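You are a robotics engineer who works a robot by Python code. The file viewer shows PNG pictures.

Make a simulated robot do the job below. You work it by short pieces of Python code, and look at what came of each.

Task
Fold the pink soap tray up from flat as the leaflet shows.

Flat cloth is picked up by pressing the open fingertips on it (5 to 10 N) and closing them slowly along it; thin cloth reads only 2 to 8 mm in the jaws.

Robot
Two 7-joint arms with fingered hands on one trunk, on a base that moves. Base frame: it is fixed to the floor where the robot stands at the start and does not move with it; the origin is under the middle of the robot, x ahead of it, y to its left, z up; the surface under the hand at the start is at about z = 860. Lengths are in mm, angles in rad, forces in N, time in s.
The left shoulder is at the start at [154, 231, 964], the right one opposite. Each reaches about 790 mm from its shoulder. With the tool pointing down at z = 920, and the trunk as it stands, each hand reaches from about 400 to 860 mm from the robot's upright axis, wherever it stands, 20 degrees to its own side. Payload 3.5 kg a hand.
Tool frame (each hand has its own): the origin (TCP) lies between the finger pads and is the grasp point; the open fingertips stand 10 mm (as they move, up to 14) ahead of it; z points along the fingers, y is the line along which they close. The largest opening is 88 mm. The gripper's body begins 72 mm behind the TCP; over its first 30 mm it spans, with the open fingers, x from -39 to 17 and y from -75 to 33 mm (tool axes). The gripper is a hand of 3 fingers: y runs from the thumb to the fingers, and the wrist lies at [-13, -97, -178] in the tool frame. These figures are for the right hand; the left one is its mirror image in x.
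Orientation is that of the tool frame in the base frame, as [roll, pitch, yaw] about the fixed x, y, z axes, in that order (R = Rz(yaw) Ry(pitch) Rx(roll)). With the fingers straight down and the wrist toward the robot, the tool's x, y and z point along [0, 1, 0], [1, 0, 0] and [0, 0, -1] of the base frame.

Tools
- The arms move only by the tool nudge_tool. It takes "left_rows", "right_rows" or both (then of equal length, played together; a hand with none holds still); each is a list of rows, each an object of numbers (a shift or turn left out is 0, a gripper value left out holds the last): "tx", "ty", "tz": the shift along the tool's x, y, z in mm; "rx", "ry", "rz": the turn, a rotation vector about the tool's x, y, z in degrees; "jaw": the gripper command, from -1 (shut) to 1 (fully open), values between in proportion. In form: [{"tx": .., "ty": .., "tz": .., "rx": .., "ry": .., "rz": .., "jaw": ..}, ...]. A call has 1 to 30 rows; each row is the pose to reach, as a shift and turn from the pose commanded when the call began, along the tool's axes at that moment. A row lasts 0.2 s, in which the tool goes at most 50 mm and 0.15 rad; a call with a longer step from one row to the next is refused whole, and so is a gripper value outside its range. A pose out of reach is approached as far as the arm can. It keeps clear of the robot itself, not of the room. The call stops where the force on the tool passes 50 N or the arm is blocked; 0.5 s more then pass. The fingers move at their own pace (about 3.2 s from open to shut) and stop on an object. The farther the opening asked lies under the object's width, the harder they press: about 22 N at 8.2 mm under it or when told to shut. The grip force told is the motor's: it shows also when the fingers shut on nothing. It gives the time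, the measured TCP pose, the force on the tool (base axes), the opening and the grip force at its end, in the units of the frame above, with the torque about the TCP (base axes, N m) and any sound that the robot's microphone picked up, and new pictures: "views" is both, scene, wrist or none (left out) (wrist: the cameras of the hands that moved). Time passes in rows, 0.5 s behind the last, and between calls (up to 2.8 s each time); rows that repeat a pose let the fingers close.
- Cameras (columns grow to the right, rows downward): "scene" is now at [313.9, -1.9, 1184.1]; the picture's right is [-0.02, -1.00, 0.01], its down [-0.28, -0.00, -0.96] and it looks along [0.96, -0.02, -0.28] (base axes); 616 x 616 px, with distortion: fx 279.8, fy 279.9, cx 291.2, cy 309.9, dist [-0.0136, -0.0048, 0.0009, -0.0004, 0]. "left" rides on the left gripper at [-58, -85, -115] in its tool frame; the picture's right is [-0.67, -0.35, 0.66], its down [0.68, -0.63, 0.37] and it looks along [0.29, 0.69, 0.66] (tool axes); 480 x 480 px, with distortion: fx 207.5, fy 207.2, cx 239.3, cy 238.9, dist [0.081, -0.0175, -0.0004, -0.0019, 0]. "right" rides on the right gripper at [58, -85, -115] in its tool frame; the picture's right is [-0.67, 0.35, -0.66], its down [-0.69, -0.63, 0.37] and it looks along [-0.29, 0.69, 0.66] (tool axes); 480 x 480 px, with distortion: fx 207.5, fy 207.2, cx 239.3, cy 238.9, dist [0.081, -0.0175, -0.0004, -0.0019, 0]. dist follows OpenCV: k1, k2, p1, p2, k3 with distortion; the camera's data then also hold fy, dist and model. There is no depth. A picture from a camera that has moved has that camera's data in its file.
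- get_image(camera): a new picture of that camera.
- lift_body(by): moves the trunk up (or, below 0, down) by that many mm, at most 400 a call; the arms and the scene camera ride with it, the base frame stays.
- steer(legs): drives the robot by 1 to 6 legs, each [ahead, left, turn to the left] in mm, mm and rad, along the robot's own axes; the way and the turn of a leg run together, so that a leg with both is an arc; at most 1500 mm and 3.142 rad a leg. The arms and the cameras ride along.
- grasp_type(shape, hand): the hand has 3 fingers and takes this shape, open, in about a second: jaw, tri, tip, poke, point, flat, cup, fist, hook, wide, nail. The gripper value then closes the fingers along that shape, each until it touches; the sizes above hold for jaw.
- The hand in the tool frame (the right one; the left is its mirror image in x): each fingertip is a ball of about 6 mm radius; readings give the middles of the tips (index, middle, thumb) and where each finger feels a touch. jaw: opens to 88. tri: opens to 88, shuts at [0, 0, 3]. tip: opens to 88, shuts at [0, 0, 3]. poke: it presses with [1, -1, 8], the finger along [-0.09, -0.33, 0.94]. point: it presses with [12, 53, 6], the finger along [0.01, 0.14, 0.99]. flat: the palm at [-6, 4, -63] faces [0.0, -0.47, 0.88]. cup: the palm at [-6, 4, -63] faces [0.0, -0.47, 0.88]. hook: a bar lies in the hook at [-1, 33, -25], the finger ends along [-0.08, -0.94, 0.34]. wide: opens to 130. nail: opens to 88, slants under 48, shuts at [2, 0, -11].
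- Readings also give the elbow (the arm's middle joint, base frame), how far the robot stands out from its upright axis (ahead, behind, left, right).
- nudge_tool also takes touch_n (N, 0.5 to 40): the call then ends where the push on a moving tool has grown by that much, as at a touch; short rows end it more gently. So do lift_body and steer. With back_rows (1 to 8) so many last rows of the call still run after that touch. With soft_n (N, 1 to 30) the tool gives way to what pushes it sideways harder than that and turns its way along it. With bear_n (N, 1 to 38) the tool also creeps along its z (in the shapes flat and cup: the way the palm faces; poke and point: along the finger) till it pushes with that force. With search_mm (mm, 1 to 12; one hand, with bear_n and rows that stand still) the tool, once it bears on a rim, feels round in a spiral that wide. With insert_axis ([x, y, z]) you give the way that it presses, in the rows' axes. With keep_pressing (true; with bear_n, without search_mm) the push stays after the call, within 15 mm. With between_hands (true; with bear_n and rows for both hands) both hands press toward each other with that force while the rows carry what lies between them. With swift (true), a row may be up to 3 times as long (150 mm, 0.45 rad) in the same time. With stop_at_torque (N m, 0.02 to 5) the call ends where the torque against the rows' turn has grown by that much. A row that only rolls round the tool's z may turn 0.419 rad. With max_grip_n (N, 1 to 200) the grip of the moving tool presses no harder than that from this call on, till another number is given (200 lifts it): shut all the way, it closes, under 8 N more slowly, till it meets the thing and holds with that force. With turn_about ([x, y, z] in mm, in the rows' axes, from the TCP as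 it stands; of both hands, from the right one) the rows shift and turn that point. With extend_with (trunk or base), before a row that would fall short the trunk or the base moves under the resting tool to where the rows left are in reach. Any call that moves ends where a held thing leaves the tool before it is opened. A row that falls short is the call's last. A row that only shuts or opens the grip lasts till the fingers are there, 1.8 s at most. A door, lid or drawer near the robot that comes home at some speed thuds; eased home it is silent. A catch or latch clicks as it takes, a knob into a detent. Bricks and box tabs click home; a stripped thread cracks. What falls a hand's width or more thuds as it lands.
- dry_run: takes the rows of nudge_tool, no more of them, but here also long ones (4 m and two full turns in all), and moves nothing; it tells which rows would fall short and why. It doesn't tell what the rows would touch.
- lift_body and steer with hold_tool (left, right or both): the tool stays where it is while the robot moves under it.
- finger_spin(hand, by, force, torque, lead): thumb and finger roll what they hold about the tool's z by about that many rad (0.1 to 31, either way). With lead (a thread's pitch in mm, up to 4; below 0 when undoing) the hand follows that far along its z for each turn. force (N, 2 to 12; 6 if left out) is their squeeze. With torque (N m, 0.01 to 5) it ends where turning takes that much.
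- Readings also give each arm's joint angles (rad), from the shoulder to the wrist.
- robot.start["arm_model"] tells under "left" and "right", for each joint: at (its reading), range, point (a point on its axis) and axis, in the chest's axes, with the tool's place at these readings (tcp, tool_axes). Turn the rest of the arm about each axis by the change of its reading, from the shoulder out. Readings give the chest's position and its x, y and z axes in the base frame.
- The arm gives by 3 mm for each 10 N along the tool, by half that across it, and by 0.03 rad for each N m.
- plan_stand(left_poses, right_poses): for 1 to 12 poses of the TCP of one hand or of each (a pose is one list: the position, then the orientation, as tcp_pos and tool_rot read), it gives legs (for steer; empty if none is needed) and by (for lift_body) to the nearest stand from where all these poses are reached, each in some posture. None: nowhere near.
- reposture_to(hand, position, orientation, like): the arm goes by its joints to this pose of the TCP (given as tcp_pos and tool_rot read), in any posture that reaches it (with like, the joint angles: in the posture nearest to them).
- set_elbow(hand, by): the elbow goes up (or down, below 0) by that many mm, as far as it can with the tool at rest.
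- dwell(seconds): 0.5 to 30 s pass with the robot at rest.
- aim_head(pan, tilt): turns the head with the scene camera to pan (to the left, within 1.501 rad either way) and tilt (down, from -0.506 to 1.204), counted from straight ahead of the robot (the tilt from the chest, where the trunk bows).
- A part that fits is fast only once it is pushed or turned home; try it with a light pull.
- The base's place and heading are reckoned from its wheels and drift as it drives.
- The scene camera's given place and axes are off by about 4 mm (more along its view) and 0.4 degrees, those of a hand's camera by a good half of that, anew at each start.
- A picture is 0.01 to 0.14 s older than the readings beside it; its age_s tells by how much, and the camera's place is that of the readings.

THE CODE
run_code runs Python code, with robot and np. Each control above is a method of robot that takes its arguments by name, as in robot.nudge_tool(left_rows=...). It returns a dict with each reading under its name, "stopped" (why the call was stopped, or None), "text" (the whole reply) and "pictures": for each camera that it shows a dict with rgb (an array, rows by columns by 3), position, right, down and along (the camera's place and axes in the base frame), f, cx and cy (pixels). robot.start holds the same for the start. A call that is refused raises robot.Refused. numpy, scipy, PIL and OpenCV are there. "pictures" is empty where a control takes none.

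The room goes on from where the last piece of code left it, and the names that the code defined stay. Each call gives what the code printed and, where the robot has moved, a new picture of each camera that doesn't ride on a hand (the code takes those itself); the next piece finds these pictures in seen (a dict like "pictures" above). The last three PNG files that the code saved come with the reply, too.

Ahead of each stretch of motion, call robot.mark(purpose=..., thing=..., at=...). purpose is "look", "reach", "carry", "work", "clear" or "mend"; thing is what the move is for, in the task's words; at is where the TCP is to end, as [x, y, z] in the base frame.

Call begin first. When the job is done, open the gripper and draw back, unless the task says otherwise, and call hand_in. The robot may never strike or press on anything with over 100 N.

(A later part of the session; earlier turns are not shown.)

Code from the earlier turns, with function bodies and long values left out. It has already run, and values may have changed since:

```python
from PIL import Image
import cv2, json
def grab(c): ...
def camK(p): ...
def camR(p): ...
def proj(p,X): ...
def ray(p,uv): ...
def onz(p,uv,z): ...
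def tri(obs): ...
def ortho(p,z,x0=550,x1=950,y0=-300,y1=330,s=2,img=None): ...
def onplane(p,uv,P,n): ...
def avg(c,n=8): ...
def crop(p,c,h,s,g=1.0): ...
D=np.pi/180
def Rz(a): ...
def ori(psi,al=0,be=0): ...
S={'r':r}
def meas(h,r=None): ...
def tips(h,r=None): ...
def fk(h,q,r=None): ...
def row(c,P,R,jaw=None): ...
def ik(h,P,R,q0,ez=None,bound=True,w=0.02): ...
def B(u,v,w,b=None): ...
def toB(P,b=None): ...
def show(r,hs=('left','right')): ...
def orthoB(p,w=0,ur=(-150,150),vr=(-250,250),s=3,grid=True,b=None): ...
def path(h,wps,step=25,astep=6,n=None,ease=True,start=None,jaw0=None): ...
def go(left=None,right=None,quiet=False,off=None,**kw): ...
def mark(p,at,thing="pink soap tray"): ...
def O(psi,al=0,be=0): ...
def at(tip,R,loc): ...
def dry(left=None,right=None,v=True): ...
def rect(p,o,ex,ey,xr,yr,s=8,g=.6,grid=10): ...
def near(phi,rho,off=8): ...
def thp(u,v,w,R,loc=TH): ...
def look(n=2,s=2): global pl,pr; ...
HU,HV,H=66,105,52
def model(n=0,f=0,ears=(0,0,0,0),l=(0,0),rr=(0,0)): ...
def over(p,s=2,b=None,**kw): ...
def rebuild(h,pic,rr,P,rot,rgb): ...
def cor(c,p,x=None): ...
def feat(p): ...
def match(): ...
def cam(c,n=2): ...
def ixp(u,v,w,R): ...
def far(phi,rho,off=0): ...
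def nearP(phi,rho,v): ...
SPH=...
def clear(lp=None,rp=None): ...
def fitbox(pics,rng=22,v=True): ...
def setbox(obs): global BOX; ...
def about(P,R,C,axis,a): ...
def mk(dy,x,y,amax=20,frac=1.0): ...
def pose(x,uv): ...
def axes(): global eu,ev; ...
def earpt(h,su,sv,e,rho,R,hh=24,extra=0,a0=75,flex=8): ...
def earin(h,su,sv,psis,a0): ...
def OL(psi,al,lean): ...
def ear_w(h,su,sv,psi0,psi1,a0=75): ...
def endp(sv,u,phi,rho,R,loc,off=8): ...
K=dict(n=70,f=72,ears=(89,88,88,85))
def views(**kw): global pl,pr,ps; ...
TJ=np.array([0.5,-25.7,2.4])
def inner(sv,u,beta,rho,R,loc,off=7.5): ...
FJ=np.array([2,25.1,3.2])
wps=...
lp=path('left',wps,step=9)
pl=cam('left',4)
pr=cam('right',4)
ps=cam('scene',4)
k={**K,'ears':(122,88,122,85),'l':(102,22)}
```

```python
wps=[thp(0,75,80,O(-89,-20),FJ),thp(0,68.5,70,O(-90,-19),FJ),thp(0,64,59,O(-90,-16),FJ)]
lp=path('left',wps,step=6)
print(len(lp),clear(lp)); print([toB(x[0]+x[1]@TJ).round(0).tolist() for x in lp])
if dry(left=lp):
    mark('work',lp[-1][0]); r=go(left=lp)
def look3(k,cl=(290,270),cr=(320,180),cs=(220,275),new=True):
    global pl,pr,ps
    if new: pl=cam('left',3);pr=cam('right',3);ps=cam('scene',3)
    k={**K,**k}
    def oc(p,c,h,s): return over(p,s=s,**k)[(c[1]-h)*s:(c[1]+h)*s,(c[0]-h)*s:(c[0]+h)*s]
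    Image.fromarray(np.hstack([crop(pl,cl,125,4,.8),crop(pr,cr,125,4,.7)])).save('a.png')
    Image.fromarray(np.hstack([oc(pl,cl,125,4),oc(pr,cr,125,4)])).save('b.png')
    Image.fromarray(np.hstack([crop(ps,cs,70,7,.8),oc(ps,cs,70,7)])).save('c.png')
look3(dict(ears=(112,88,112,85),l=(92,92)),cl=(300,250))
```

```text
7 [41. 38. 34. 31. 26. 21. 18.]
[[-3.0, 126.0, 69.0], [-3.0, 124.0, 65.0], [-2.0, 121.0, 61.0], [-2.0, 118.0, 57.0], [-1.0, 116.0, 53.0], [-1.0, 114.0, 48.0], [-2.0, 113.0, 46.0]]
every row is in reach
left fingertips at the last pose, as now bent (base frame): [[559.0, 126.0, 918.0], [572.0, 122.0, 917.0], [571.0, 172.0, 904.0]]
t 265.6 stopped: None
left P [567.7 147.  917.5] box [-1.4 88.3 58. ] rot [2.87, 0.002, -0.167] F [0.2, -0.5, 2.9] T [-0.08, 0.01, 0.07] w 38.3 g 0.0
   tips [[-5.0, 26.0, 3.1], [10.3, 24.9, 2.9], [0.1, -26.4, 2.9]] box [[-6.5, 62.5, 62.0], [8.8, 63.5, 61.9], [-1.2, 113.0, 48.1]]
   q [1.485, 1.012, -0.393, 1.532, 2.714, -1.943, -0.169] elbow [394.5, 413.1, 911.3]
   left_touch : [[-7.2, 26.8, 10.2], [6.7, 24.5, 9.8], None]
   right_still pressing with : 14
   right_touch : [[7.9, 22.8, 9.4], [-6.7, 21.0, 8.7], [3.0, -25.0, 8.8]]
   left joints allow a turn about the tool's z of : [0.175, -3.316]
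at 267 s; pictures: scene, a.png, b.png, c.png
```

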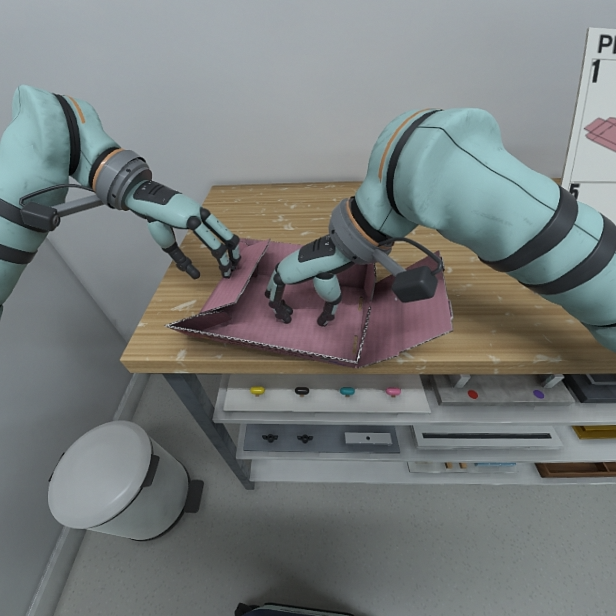

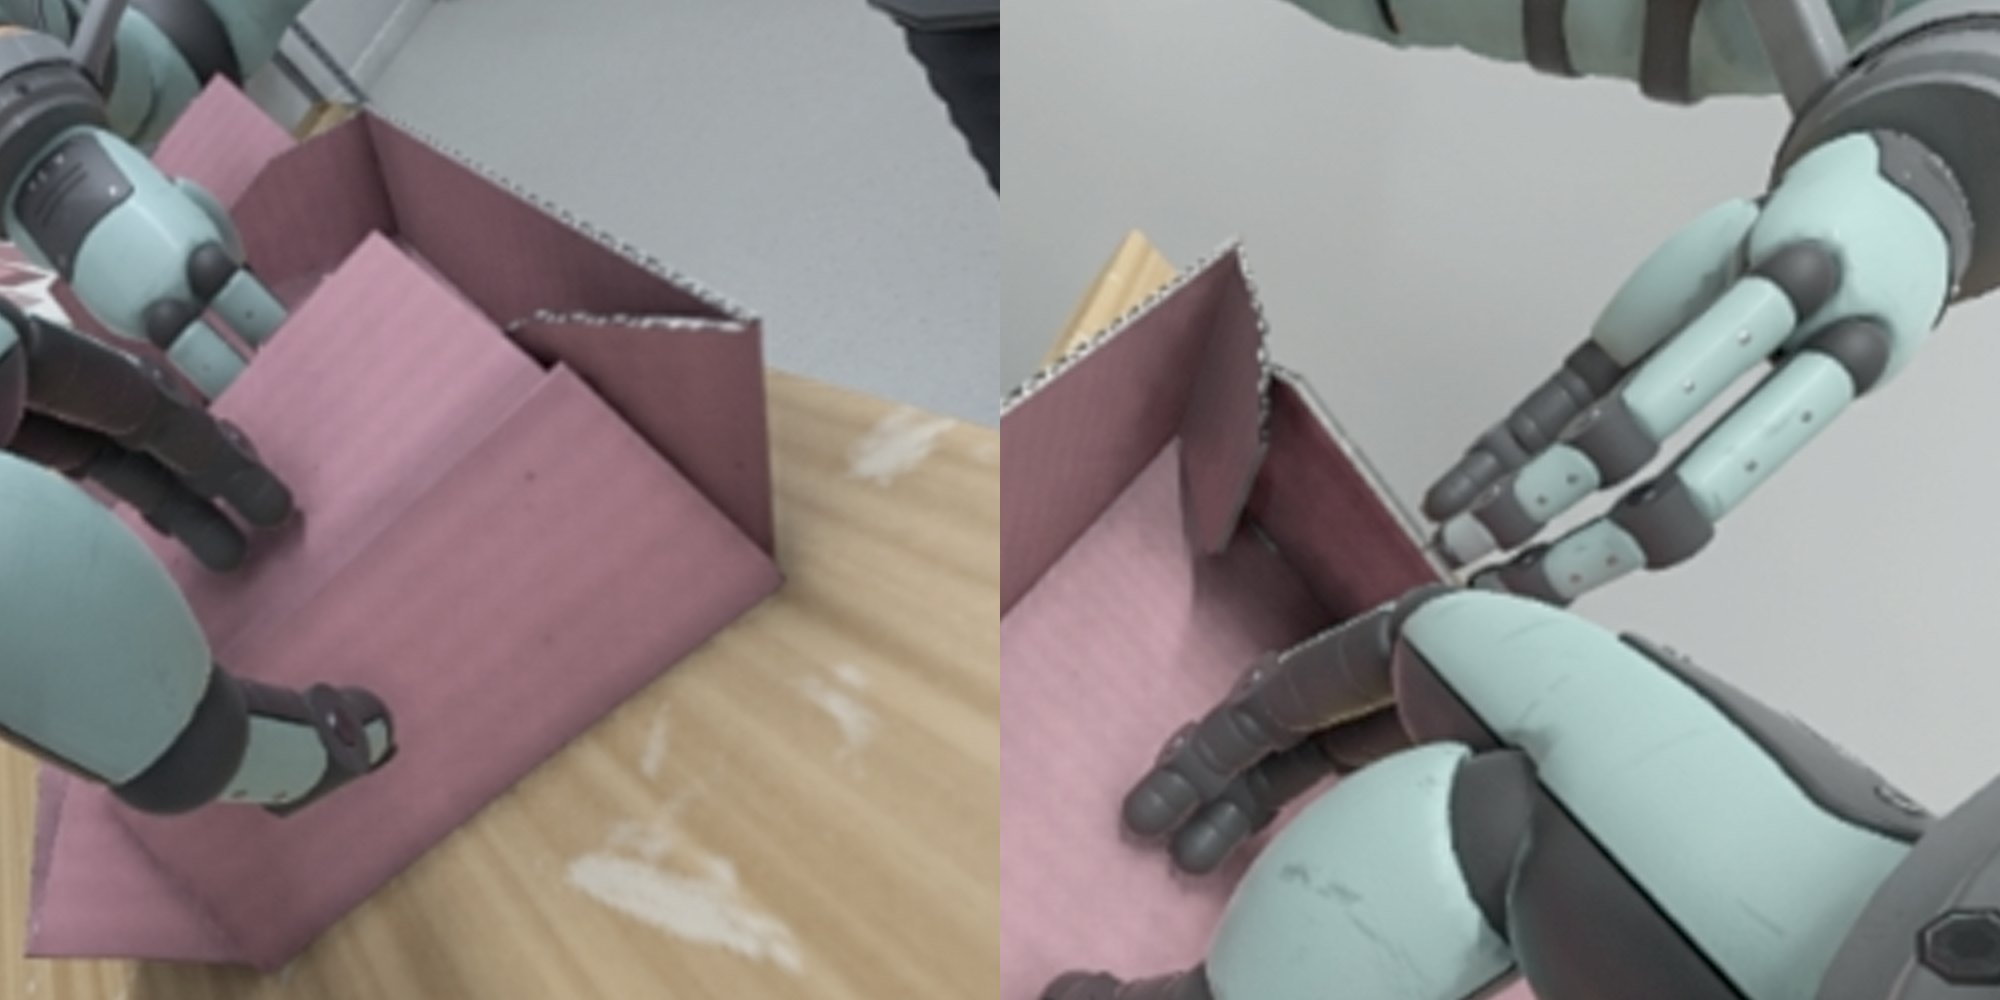

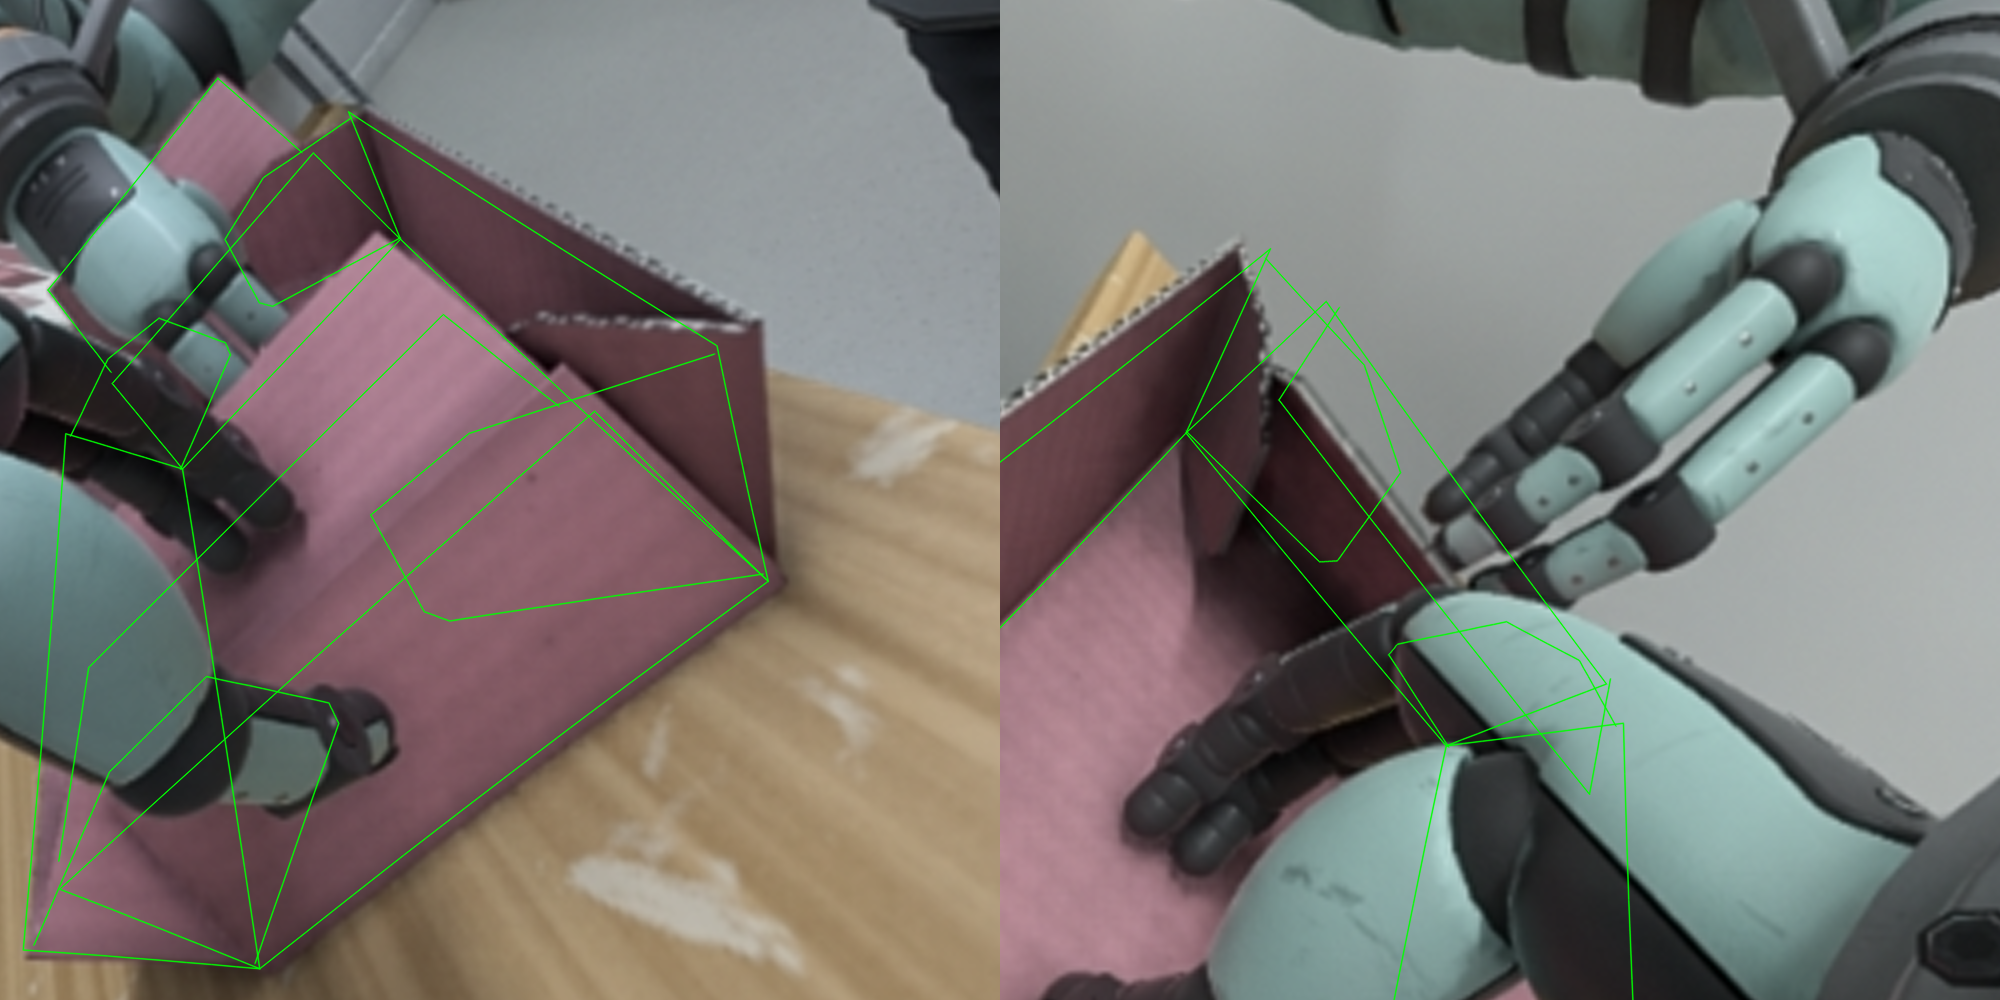

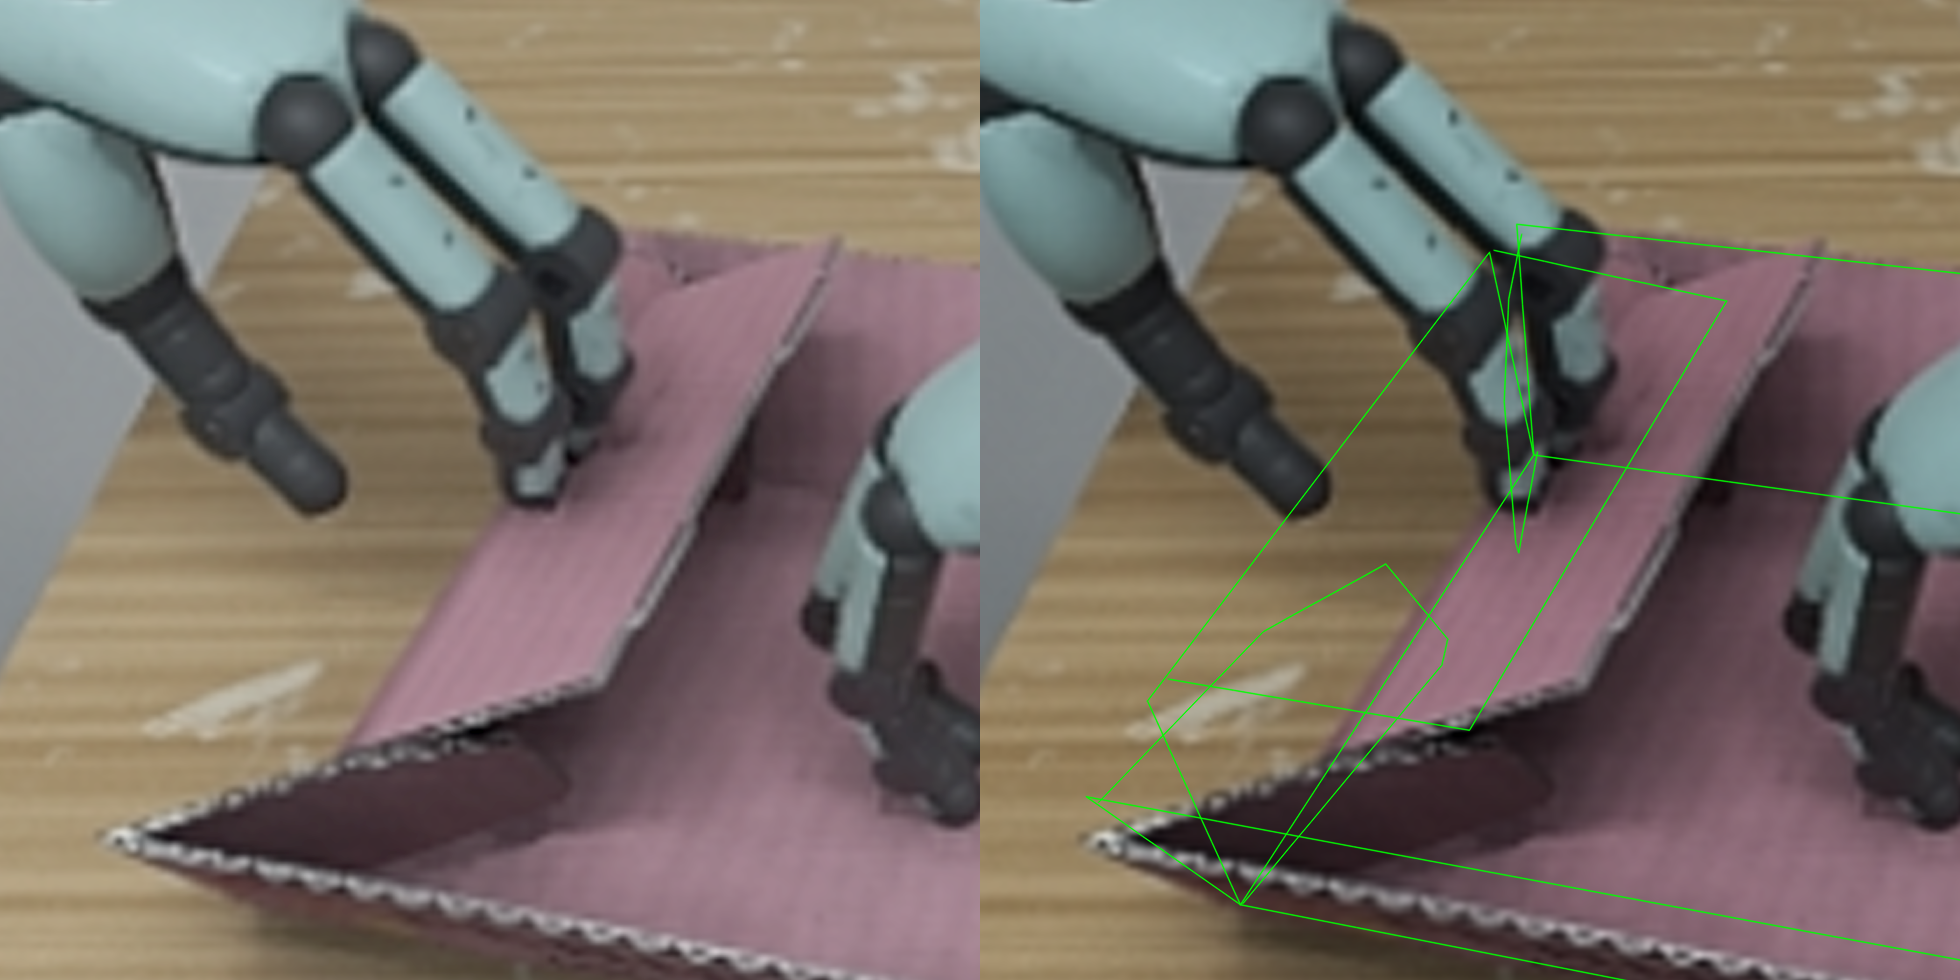

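```python
def px(c,h,s,x,y): return (c[0]-h+x/s,c[1]-h+y/s)
sc=lambda x,y:px((220,275),70,7,x,y); rc=lambda x,y:px((320,180),125,4,x-1000,y); lc=lambda x,y:px((300,250),125,4,x,y)
P,R=meas('left')
look3(dict(n=63,f=64,ears=(146,88,146,85),l=(126,30)),cl=(300,250),new=False)
```

```text
at 267 s; pictures: a.png, b.png, c.png
```

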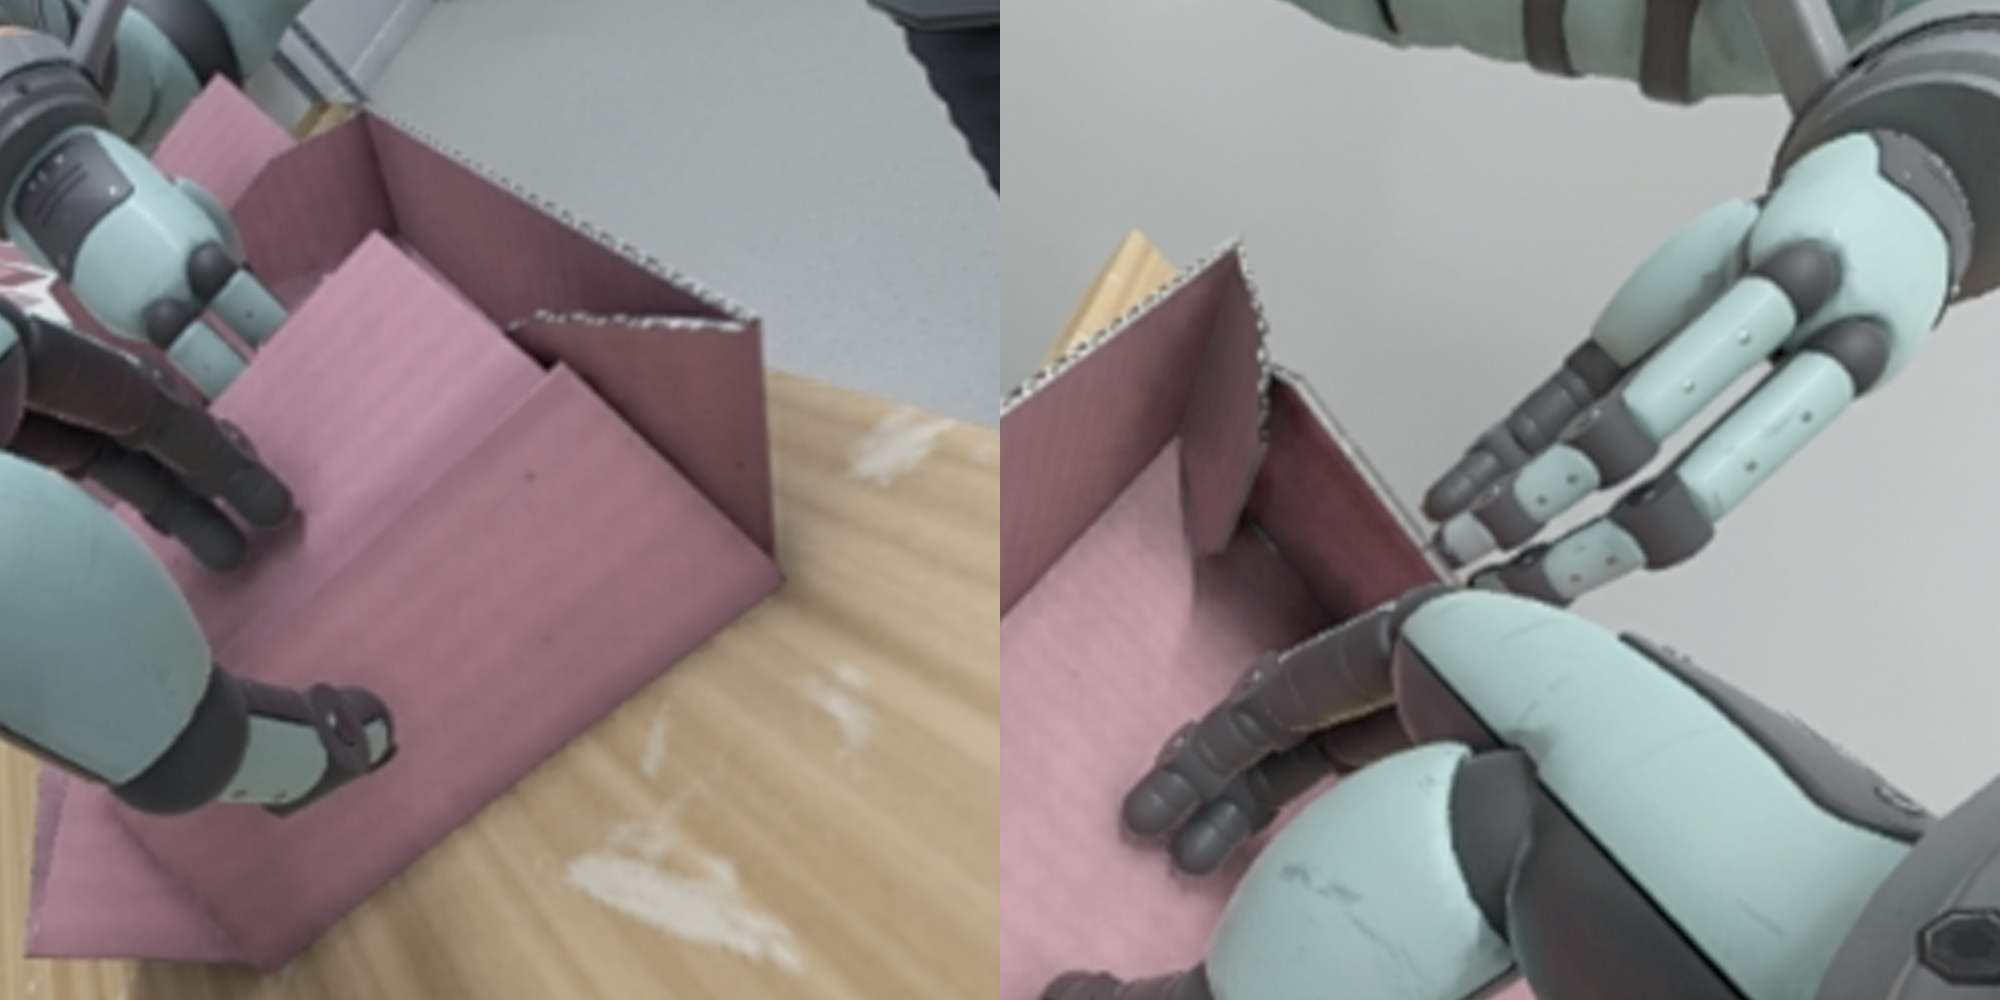

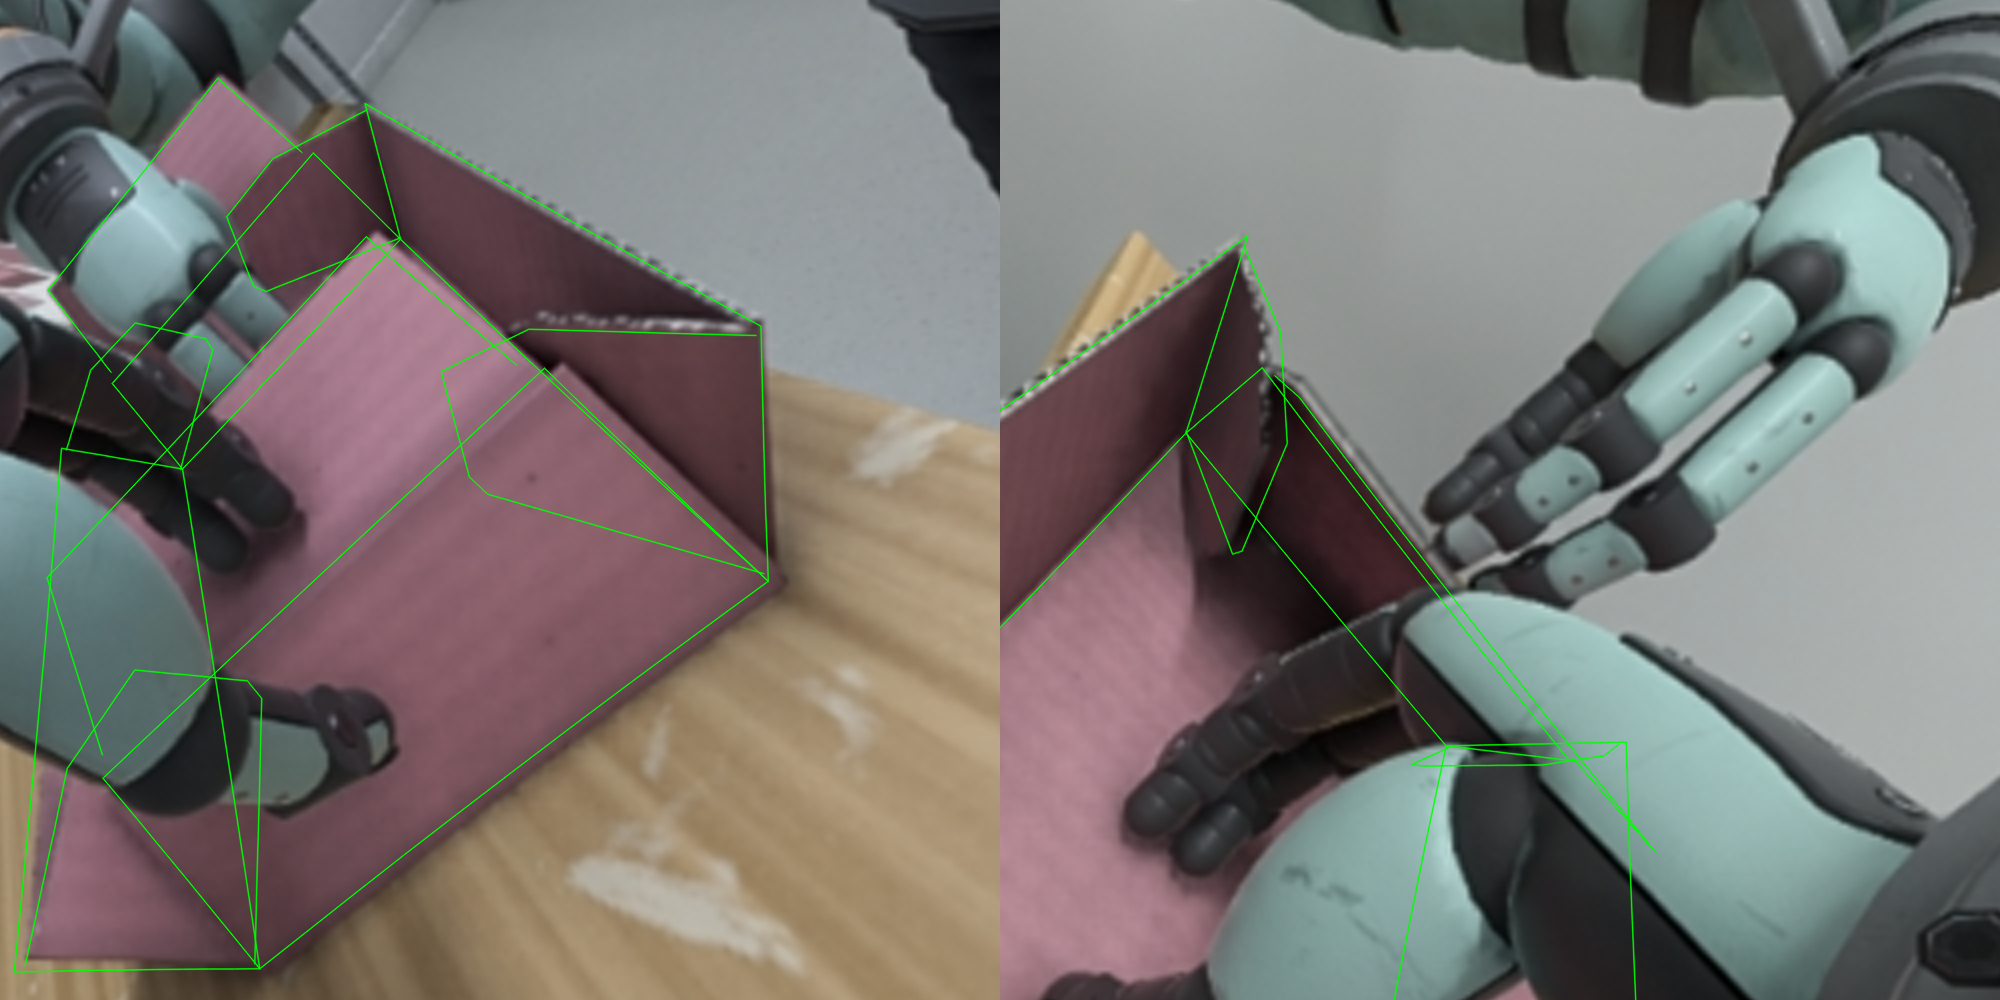

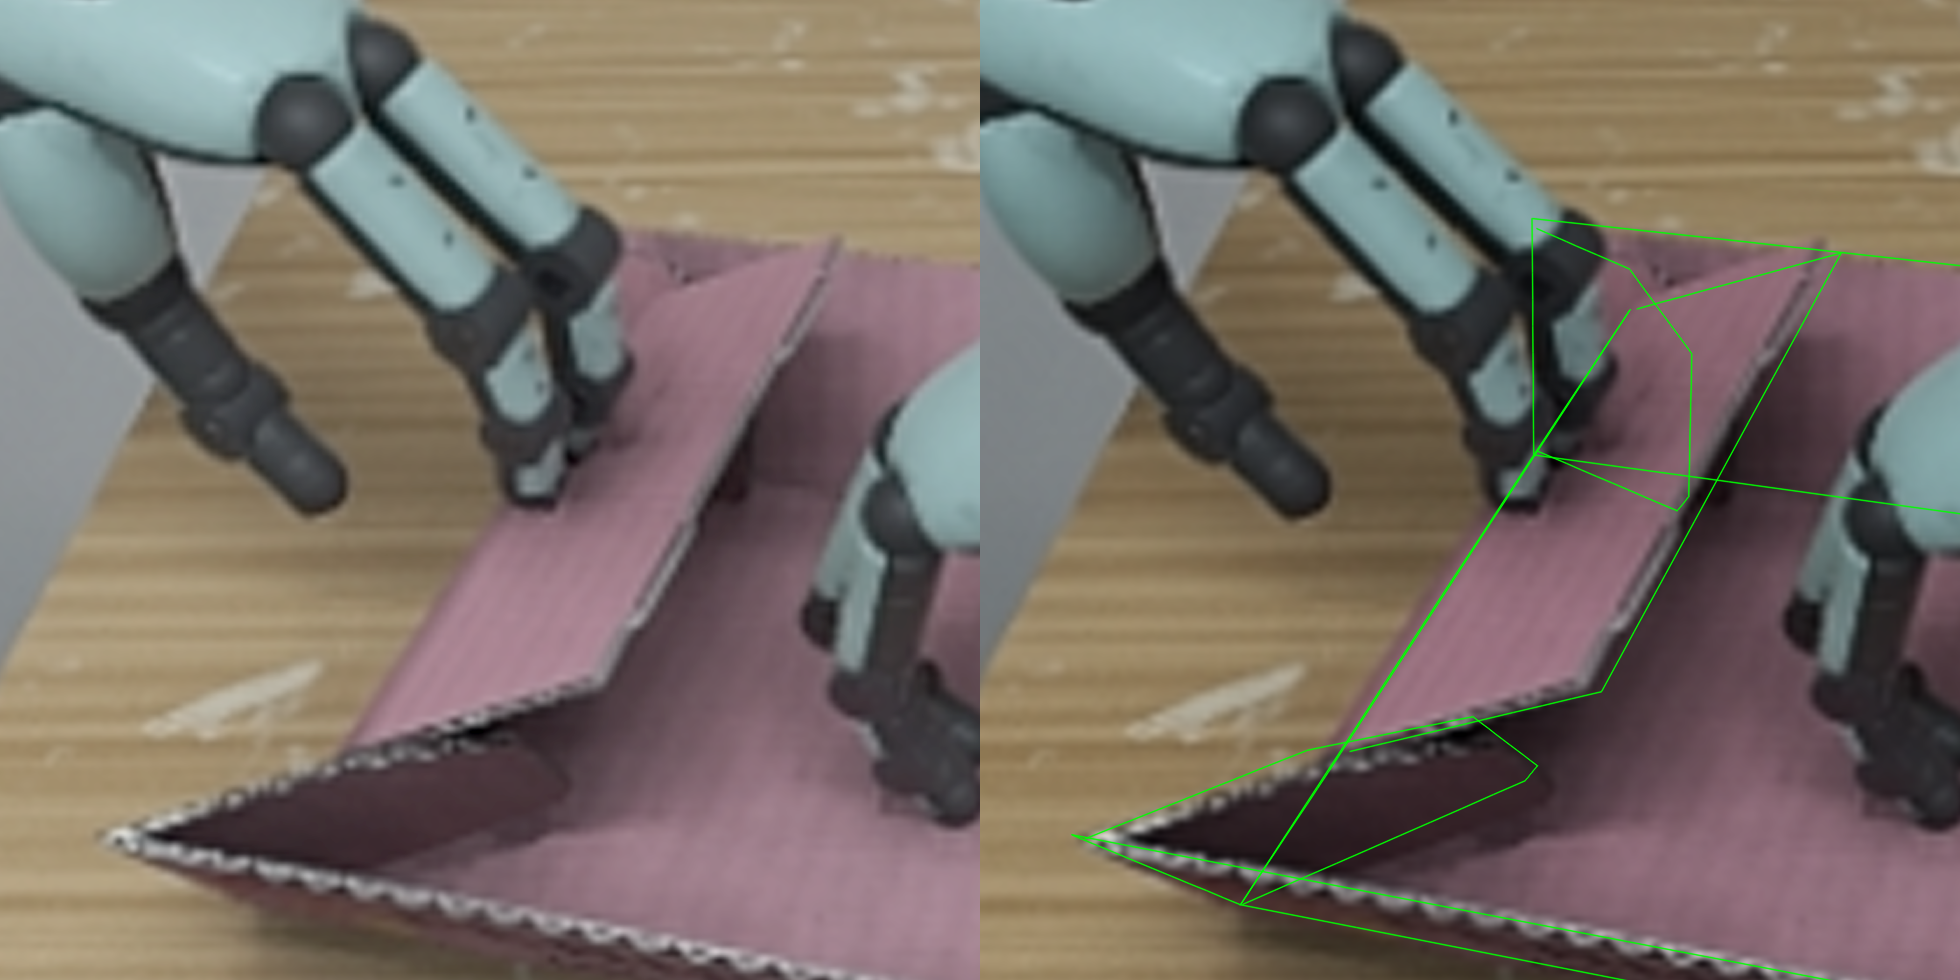

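```python
for nm,a,b in [('MCP',(302,122),(1797,278)),('PIP',(485,320),(1612,440)),('DIP',(522,432),(1503,512)),('tip',(532,480),(1463,538)),('mMCP',(362,70),(1850,358)),('mPIP',(568,265),(1665,520)),('mDIP',(590,380),(1540,578)),('th',(312,482),(1450,497)),('thIP',(235,408),(1512,440))]:
    X,e=tri([(ps,sc(*a)),(pr,rc(*b))]); print(nm,toB(X).round(1),((X-P)@R).round(1),e)
X,e=tri([(ps,sc(600,682)),(pr,rc(1297,378)),(pl,lc(378,230))]); print('tip corner',toB(X).round(1),e)
X,e=tri([(ps,sc(110,838)),(pr,rc(1238,240)),(pl,lc(762,318))]); print('wall corner',toB(X).round(1),e)
print(K,HU,HV,H); print(SPH)
```

```text
MCP [-11.7  83.1 128. ] [-10.4  23.8 -66. ] [0.5, 0.5]
PIP [-10.6  61.8  94.8] [ -9.2  35.5 -28.3] [0.6, 0.6]
DIP [-9.5 61.4 71.4] [-8.  29.6 -5.7] [0.5, 0.5]
tip [-9.  62.1 61. ] [-7.5 26.1  4.2] [0.9, 0.9]
mMCP [  6.1  81.8 128.3] [  7.4  25.1 -66. ] [1.5, 1.5]
mPIP [ 6.2 54.2 95.7] [  7.7  42.9 -27.2] [1.1, 1.1]
mDIP [ 5.9 55.4 71.6] [ 7.5 35.3 -4.3] [0.3, 0.3]
th [ -3.6 112.2  47.2] [ -2.3 -25.9   4. ] [0.3, 0.3]
thIP [ -5.6 120.6  65.3] [ -4.4 -29.1 -15.7] [1.0, 1.0]
tip corner [-61.8  27.   67.6] [1.5, 0.2, 1.5]
wall corner [-89.9 102.4  45.9] [0.9, 0.3, 1.1]
{'n': 70, 'f': 72, 'ears': (89, 88, 88, 85), 'rr': (45, 3)} 66 105 52
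[[   0.   45.   -5.   16.]
 [   0.   35.  -35.   22.]
 [   0.   18.  -70.   26.]
 [  -5.  -20. -100.   32.]
 [ -10.  -58. -128.   45.]
 [ -13.  -97. -178.   62.]
 [  60.  -92. -128.   28.]
 [   0.  -40.  -30.   16.]]
at 267 s; pictures: none, as the robot has not moved
```

```python
RP=np.array([2,32.5,5.05])
a=107*D
wps=[thp(-2,73,80,O(-90,-7),FJ),thp(-3,82,96,O(-90,10),FJ),thp(-4,105+104*np.cos(a),1+104*np.sin(a),O(-90,25),RP)]
lp=path('left',wps,step=8,astep=5)
print(len(lp),clear(lp)); print([toB(x[0]+x[1]@FJ).round(0).tolist() for x in lp])
if dry(left=lp):
    mark('mend',lp[-1][0]); r=go(left=lp)
    look3(dict(ears=(118,88,118,85),l=(98,20)),cl=(300,250))
```

```text
12 [21. 24. 28. 31. 33. 36. 38. 39. 40. 40. 39. 38.]
[[-0.0, 65.0, 65.0], [-1.0, 67.0, 69.0], [-1.0, 70.0, 74.0], [-2.0, 73.0, 80.0], [-2.0, 76.0, 84.0], [-3.0, 78.0, 88.0], [-3.0, 81.0, 92.0], [-3.0, 82.0, 96.0], [-3.0, 82.0, 99.0], [-4.0, 82.0, 102.0], [-4.0, 81.0, 104.0], [-4.0, 81.0, 105.0]]
every row is in reach
left fingertips at the last pose, as now bent (base frame): [[557.0, 142.0, 962.0], [572.0, 140.0, 962.0], [569.0, 187.0, 983.0]]
t 270.2 stopped: None
left P [564.  162.2 976.5] box [ -7.5 102.7 117. ] rot [-2.71, -0.003, -0.156] F [-0.3, -0.5, 2.0] T [-0.07, 0.02, 0.02] w 38.1 g 0.0
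   tips [[-5.1, 25.3, 2.8], [9.3, 25.1, 3.5], [0.1, -26.4, 2.9]] box [[-12.4, 80.9, 103.9], [2.0, 81.4, 103.3], [-7.6, 127.9, 125.4]]
   q [2.086, 1.03, -0.946, 1.452, 2.85, -2.417, 0.239] elbow [414.2, 367.3, 1044.1]
   left_touch : [None, [9.1, 36.9, 0.4], None]
   right_still pressing with : 14
   right_touch : [[7.7, 22.0, 8.9], [-6.6, 20.9, 8.7], [2.2, -25.0, 8.7]]
   left joints allow a turn about the tool's z of : [0.0, -2.967]
at 270 s; pictures: scene, a.png, b.png, c.png
```

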